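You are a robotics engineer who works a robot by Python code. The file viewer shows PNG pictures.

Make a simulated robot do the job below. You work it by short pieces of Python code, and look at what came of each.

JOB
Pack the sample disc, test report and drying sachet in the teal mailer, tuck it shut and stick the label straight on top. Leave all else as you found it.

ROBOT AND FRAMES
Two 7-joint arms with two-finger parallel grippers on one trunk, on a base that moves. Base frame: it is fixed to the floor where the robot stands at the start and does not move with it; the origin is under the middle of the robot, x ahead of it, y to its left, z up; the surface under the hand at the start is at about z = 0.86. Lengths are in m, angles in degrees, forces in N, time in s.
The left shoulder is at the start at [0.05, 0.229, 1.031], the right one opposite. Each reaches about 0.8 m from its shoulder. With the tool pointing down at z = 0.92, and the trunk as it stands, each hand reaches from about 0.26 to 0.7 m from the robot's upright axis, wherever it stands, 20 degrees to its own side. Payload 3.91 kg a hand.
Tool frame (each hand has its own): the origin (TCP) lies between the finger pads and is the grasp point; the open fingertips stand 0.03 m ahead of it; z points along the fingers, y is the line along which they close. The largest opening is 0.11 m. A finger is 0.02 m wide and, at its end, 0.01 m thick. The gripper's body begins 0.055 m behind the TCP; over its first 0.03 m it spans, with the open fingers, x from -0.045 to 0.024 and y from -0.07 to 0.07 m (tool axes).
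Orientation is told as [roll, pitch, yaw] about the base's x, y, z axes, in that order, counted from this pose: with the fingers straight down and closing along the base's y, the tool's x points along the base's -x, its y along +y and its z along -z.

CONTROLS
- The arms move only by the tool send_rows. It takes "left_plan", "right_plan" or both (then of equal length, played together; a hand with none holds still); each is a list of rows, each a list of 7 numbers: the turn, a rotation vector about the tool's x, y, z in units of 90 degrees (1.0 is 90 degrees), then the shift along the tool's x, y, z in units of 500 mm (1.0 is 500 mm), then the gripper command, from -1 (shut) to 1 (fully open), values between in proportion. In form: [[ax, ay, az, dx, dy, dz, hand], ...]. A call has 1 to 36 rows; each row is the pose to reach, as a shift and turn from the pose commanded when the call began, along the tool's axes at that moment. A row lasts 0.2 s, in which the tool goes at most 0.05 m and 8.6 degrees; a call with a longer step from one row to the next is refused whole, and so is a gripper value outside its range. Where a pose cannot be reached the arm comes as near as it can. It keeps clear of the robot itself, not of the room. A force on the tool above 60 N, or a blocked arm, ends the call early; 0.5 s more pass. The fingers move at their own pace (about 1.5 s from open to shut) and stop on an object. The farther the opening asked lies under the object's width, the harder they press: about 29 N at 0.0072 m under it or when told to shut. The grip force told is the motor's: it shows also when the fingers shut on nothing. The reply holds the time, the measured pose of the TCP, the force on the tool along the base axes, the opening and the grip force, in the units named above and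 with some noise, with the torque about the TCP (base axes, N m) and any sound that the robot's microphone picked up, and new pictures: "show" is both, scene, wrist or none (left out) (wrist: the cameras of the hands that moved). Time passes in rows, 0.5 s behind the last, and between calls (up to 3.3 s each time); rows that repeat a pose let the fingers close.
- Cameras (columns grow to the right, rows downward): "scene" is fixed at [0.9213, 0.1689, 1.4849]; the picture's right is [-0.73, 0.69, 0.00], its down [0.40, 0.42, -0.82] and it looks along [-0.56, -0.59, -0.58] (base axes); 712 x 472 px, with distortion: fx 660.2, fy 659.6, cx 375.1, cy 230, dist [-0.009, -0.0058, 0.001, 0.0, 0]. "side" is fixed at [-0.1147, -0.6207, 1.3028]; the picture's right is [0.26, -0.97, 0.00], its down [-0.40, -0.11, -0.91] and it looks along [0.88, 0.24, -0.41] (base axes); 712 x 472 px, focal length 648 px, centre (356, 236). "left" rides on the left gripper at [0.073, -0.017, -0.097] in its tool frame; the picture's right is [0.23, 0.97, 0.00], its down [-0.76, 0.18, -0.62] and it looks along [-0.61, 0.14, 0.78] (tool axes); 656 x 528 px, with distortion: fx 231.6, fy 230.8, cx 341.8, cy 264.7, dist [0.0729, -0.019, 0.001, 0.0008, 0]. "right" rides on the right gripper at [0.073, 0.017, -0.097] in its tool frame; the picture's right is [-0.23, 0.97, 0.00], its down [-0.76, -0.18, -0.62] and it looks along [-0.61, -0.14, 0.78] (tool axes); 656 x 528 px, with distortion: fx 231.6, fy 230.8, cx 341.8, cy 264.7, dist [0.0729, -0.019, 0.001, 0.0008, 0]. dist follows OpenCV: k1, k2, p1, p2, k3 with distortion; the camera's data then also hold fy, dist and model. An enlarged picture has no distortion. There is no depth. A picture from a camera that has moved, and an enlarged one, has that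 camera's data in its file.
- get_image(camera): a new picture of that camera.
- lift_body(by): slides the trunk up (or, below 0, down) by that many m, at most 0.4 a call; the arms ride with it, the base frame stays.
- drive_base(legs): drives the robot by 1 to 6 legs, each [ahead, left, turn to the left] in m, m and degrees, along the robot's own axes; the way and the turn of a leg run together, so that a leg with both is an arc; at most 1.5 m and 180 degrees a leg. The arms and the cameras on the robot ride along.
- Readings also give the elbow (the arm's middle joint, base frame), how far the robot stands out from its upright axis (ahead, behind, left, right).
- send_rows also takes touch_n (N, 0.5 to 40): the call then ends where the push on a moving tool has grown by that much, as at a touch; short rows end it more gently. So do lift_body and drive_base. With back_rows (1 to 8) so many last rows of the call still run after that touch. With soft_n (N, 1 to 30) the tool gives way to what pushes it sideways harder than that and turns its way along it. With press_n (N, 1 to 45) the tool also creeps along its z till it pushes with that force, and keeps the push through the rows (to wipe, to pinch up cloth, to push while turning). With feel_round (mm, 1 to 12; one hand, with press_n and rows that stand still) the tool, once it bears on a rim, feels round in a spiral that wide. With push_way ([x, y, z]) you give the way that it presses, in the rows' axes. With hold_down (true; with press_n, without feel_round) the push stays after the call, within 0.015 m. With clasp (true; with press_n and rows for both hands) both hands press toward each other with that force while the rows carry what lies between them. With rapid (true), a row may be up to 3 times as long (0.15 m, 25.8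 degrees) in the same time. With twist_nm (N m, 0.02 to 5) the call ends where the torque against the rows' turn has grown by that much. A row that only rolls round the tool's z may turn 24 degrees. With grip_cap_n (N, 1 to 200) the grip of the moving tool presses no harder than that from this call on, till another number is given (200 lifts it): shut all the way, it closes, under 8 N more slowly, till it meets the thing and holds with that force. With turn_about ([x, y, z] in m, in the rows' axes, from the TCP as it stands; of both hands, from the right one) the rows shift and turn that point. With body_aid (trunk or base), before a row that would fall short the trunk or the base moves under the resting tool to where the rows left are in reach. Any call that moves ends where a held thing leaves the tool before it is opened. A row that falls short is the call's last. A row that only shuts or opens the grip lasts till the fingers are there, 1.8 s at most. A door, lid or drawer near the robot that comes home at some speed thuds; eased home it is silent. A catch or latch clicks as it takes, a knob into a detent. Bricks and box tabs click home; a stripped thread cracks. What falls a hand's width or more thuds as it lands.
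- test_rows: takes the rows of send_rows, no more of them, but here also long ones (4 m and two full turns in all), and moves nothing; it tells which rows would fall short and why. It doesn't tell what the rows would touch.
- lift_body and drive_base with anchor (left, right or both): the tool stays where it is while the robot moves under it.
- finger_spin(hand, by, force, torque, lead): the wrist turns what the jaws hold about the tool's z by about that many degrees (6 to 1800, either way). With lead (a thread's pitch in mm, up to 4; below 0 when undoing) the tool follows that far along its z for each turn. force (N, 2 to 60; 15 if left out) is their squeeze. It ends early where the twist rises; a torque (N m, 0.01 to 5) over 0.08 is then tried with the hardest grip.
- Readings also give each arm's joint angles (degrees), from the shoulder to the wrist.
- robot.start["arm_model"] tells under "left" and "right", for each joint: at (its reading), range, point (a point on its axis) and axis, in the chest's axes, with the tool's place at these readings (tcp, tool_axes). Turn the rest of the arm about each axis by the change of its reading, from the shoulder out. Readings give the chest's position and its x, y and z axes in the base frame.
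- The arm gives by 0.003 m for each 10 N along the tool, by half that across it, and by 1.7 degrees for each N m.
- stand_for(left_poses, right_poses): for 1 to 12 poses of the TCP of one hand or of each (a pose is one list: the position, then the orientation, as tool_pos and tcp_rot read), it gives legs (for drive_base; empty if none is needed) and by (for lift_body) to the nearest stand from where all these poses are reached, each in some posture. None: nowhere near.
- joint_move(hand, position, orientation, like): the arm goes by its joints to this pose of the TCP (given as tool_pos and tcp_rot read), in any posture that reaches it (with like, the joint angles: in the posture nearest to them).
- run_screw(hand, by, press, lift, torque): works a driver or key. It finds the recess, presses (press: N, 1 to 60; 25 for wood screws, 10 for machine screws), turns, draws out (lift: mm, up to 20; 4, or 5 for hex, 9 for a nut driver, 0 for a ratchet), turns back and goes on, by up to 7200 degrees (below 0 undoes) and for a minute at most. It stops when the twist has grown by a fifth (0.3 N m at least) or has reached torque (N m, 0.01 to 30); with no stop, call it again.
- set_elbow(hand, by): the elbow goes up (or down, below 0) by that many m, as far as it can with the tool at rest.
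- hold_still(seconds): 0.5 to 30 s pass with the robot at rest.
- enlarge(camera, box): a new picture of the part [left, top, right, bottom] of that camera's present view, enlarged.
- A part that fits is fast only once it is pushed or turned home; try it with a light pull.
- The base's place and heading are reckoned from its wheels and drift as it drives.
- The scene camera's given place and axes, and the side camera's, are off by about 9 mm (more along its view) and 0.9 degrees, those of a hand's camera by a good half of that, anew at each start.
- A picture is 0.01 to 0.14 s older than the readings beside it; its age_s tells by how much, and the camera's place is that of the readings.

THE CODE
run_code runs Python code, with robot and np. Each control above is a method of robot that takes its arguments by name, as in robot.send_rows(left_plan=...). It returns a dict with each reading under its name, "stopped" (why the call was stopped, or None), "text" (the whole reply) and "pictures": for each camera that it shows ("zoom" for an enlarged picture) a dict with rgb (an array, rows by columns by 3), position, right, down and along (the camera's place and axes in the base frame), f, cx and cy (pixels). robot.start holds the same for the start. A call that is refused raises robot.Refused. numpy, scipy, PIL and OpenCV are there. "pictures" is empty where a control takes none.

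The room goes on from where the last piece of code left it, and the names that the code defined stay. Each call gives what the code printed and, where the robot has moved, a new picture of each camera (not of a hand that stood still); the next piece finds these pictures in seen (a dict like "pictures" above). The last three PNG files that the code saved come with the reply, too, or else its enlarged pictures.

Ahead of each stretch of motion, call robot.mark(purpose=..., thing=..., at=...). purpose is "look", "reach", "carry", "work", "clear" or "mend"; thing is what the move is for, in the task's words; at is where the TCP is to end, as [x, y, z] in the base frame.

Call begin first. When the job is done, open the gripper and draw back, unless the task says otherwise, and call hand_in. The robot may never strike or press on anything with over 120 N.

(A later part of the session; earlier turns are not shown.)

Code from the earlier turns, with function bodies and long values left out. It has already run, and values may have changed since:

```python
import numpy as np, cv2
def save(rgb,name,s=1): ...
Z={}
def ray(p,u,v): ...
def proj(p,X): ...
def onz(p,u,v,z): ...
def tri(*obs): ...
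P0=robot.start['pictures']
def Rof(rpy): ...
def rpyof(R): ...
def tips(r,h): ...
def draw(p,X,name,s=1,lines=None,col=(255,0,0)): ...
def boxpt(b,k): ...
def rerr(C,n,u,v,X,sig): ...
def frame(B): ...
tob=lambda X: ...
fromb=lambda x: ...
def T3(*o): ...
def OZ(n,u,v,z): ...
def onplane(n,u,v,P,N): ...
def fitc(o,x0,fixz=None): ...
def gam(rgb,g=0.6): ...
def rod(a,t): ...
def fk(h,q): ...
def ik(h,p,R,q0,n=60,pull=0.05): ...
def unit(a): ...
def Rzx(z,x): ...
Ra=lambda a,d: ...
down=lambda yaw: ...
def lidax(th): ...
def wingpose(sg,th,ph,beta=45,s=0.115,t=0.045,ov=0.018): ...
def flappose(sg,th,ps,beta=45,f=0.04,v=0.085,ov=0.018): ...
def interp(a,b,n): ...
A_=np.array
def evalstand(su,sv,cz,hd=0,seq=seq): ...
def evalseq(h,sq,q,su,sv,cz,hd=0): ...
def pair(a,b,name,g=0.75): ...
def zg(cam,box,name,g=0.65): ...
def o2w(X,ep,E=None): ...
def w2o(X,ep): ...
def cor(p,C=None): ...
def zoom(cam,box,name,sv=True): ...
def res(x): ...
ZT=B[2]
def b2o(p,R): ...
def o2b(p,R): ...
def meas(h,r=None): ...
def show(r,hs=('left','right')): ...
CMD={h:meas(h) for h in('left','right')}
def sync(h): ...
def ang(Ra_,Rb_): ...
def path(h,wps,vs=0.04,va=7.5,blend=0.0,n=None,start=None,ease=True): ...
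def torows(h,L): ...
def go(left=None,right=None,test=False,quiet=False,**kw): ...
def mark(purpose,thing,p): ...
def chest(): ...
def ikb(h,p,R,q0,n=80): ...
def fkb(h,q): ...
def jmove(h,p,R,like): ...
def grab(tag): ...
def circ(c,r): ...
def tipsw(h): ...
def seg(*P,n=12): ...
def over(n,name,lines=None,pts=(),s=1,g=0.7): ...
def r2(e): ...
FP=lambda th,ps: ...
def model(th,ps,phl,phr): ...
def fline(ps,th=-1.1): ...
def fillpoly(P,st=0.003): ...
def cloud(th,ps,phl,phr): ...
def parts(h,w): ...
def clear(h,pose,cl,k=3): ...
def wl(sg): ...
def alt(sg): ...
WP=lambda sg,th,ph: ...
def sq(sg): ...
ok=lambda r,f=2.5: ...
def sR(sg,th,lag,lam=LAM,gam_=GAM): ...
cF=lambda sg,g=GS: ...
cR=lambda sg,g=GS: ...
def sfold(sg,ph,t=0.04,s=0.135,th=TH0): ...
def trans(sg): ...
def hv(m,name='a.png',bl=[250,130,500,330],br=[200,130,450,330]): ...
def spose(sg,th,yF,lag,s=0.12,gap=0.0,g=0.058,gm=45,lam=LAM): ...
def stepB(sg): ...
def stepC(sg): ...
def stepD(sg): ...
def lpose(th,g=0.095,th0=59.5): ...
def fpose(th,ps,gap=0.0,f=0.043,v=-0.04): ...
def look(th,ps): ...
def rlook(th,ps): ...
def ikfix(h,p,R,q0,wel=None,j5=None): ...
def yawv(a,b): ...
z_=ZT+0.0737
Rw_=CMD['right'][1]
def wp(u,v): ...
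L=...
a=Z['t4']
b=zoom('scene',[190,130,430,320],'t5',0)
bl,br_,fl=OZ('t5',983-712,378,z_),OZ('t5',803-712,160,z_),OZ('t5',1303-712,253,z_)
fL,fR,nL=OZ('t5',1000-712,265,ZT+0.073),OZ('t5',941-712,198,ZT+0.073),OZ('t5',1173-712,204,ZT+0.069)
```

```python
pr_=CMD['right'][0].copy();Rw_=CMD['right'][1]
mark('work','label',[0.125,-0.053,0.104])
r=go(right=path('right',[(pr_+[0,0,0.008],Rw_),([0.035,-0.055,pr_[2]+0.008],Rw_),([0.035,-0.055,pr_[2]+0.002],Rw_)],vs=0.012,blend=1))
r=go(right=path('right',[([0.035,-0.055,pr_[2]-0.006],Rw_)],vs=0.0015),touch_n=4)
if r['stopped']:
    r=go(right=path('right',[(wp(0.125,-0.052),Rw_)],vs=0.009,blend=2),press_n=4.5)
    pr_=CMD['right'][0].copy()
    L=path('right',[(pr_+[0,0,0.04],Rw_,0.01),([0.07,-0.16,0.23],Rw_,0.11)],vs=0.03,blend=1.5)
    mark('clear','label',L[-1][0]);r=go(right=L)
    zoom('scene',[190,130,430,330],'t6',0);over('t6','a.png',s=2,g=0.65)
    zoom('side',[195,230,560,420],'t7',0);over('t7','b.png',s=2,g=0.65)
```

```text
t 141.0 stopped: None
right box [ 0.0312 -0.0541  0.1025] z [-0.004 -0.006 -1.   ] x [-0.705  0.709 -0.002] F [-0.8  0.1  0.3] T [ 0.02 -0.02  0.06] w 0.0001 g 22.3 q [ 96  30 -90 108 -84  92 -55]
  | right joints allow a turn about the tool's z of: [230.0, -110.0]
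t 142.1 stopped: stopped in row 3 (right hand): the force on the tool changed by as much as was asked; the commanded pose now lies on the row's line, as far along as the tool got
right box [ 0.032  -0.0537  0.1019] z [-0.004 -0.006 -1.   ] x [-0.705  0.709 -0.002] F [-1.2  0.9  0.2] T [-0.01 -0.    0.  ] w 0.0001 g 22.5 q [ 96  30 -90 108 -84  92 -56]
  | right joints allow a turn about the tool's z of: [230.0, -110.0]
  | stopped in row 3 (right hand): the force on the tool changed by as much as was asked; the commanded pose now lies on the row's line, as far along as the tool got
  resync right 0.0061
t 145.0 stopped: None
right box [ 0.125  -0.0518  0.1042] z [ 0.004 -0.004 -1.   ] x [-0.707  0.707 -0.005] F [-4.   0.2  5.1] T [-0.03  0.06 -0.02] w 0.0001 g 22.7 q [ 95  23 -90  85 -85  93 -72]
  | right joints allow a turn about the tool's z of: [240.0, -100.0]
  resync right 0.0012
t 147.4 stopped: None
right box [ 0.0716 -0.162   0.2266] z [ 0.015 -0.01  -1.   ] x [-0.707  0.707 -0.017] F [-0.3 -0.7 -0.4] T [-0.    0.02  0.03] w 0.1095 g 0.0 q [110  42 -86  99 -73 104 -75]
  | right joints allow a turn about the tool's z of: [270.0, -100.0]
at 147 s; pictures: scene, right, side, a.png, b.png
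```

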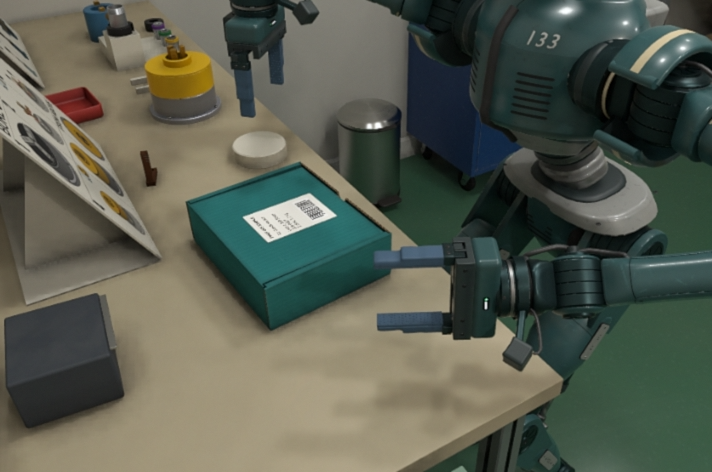

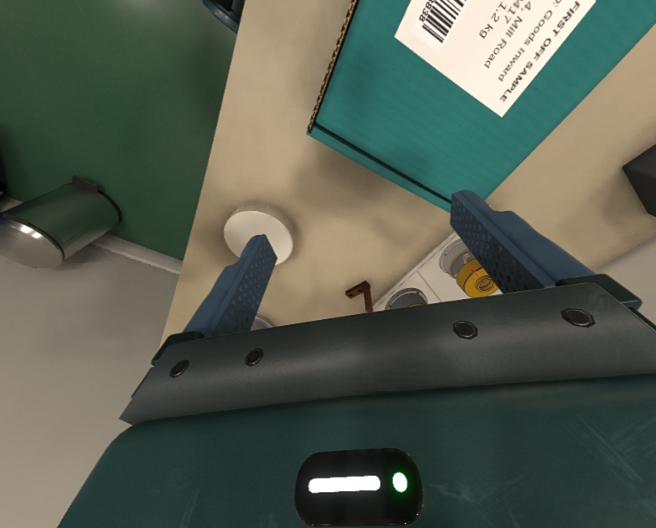

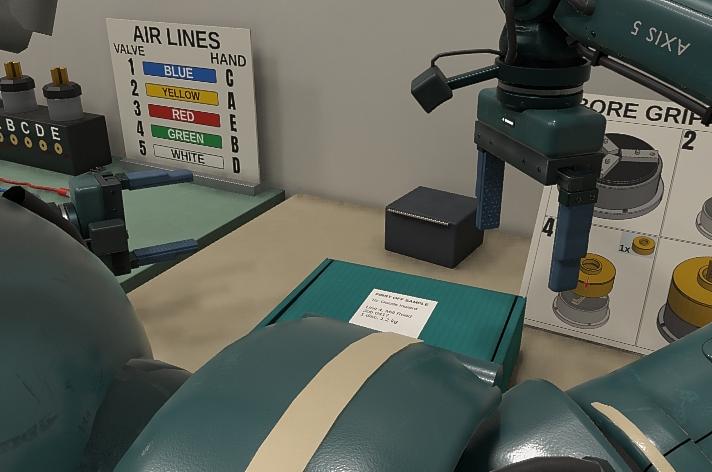

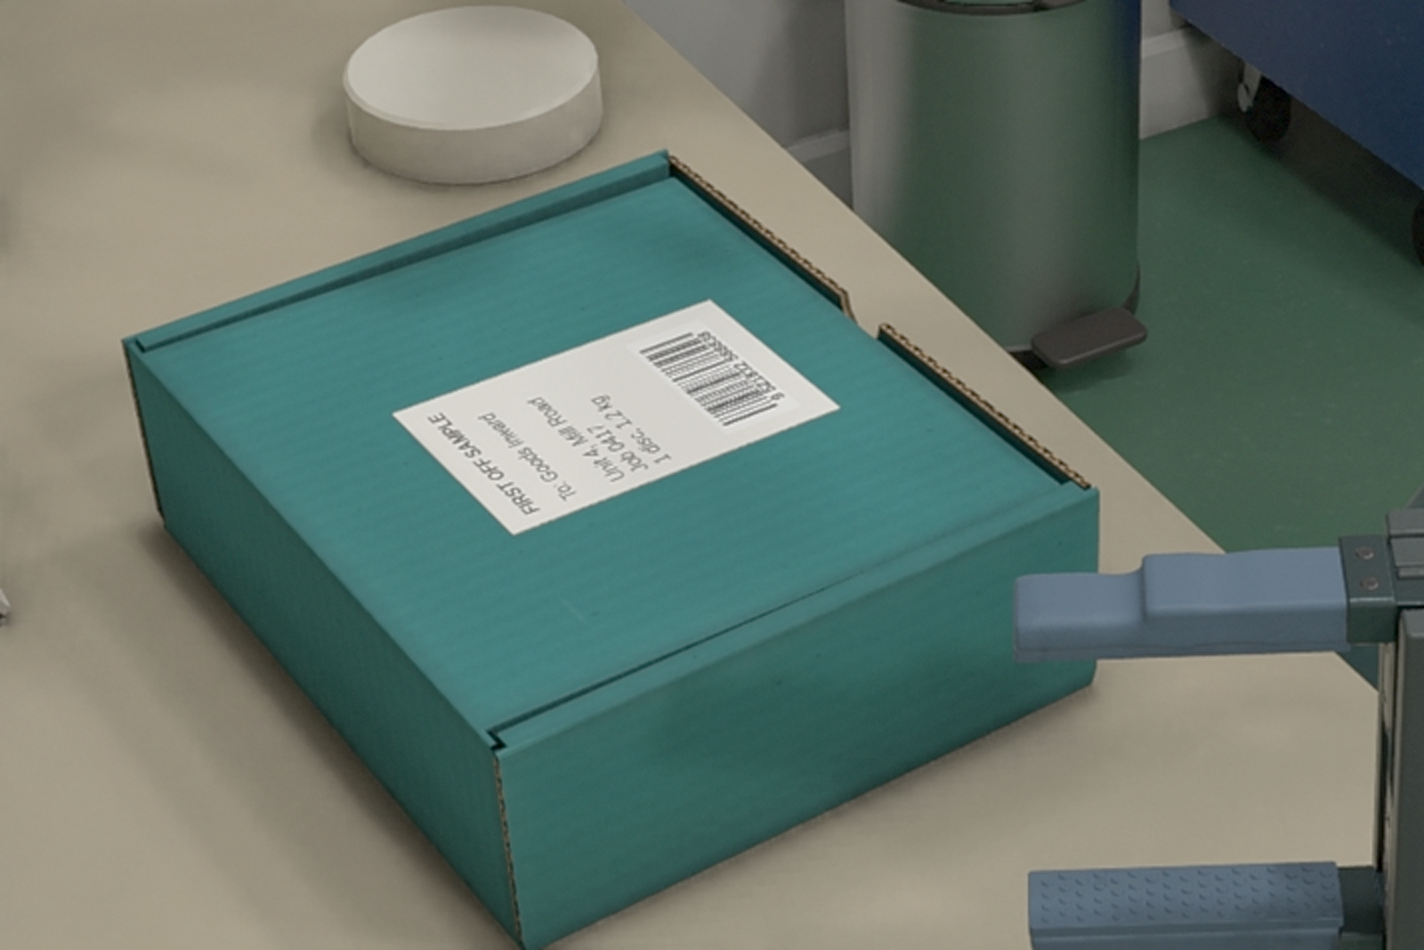

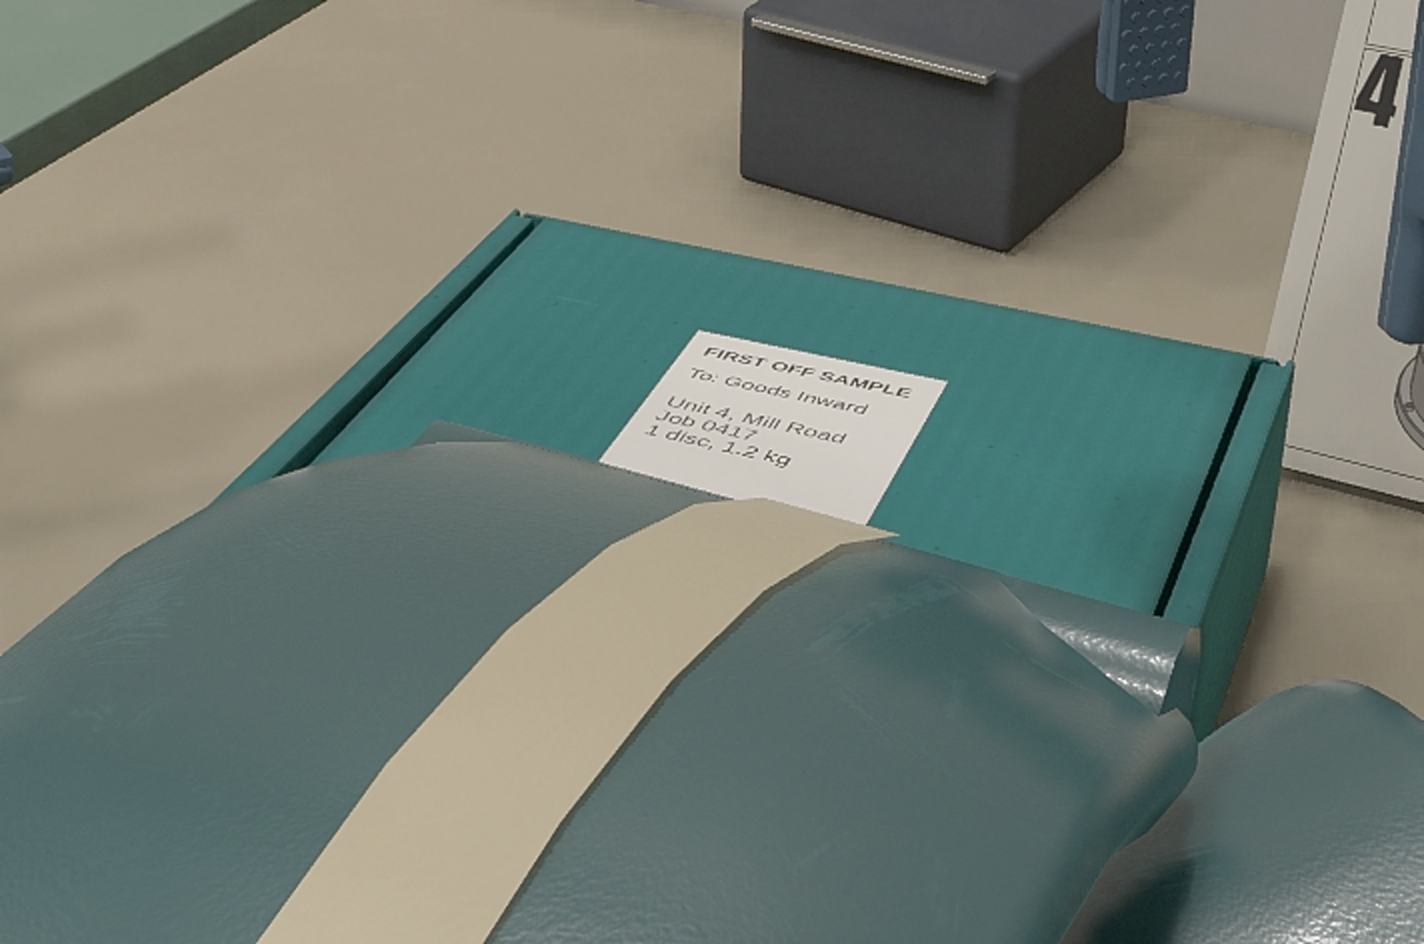

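```python
bl,br_,fl,fr=[OZ('t6',a/2,b/2,z_) for a,b in[(497,752),(122,341),(1099,488),(667,150)]]
cen=(tob(bl)+tob(br_)+tob(fl)+tob(fr))/4
print('box centre',cen,'shift',np.linalg.norm(cen[:2]-[0.0995,0]),'yaw',yawv(bl,br_),yawv(fl,fr))
fL,fR=[OZ('t6',a/2,b/2,ZT+0.073) for a,b in[(514,535),(392,413)]];nL,nR=[OZ('t6',a/2,b/2,ZT+0.069) for a,b in[(840,407),(710,299)]]
print('label',yawv(fL,fR),yawv(nL,nR),(tob(fL)+tob(fR)+tob(nL)+tob(nR))/4-cen)
now=robot.get_image(camera='scene')['pictures']['scene']['rgb']
save(np.hstack([P0['scene']['rgb'][:,:400],now[:,:400]]),'a.png',1.8)
zoom('scene',[70,0,230,130],'t8',0);pair(Z['z1'],Z['t8'],'b.png',0.9)
```

```text
box centre [ 0.113  -0.0258  0.0737] shift 0.029115422964429042 yaw (np.float64(4.906150355840087), np.float64(0.2453130888398031)) (np.float64(4.807719349967407), np.float64(0.24722235592839184))
label (np.float64(4.795811434860994), np.float64(0.07702193246516974)) (np.float64(4.731178081989957), np.float64(0.07663084954366271)) [-0.0079 -0.0005 -0.0027]
at 147 s; pictures: a.png, b.png
```

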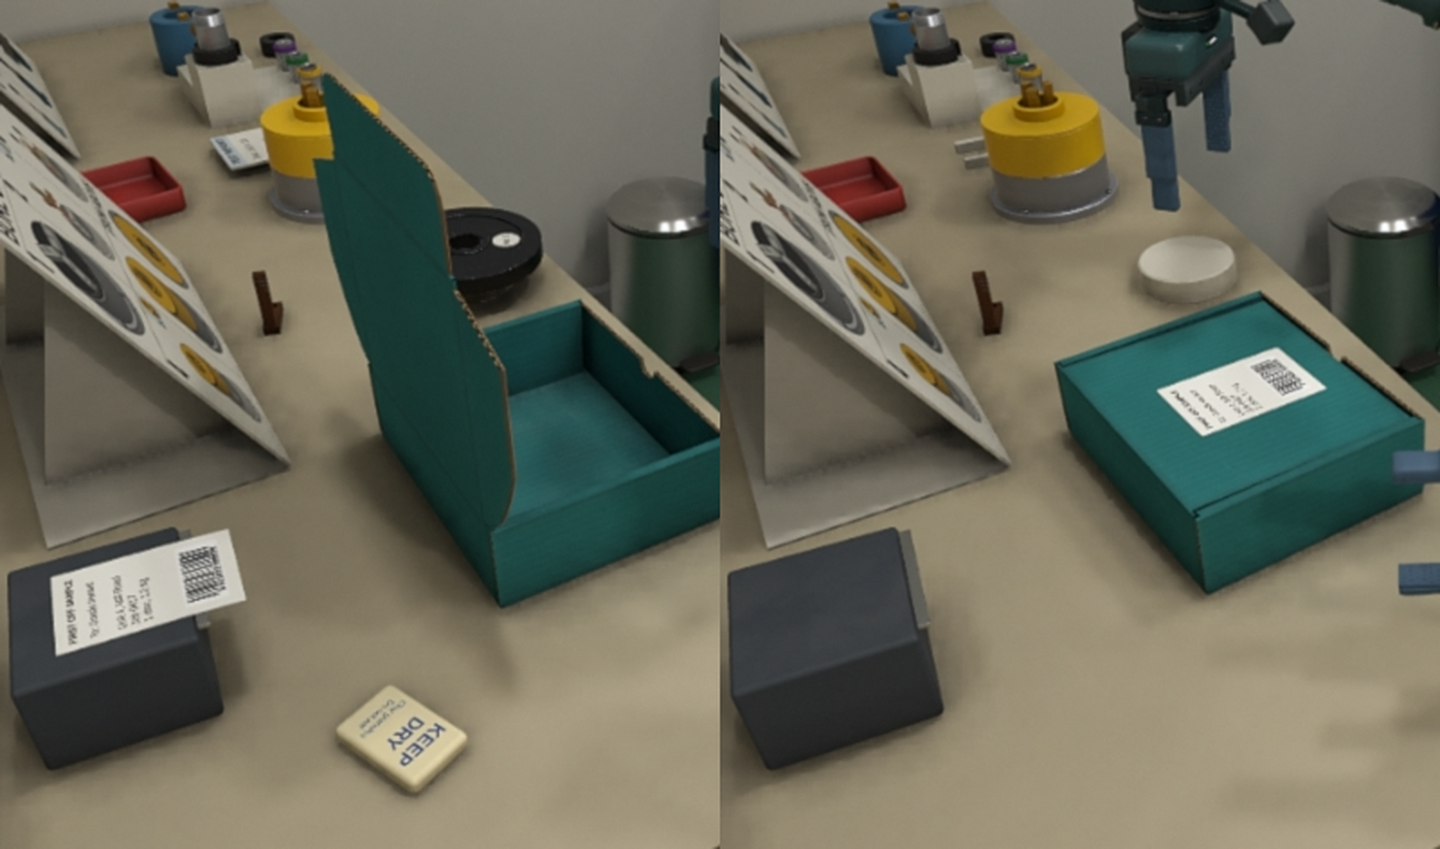

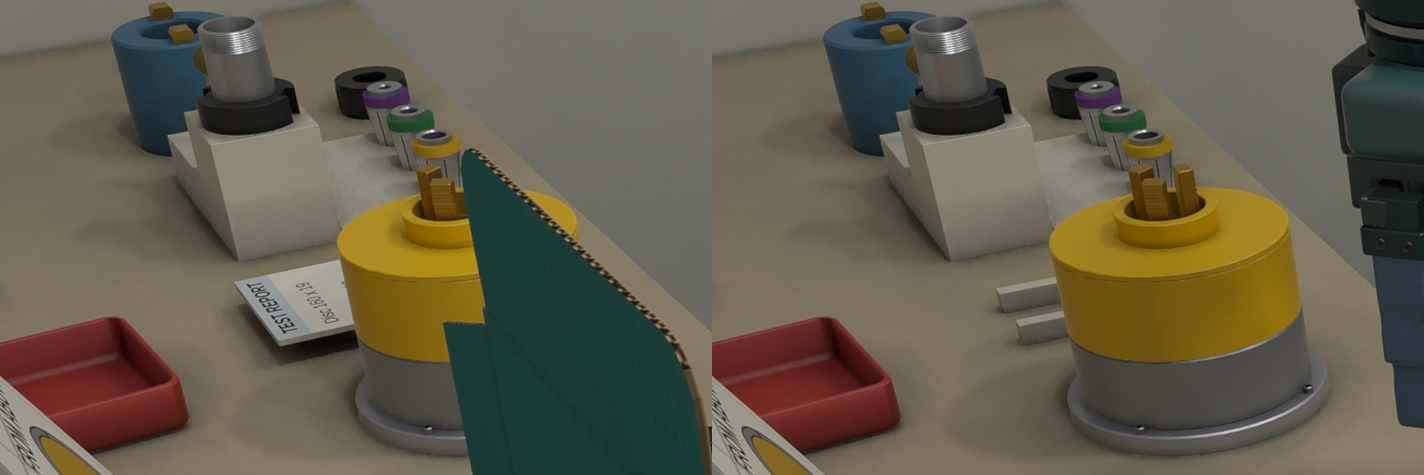

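Request:
hand_in()

```text
Handed in.
```

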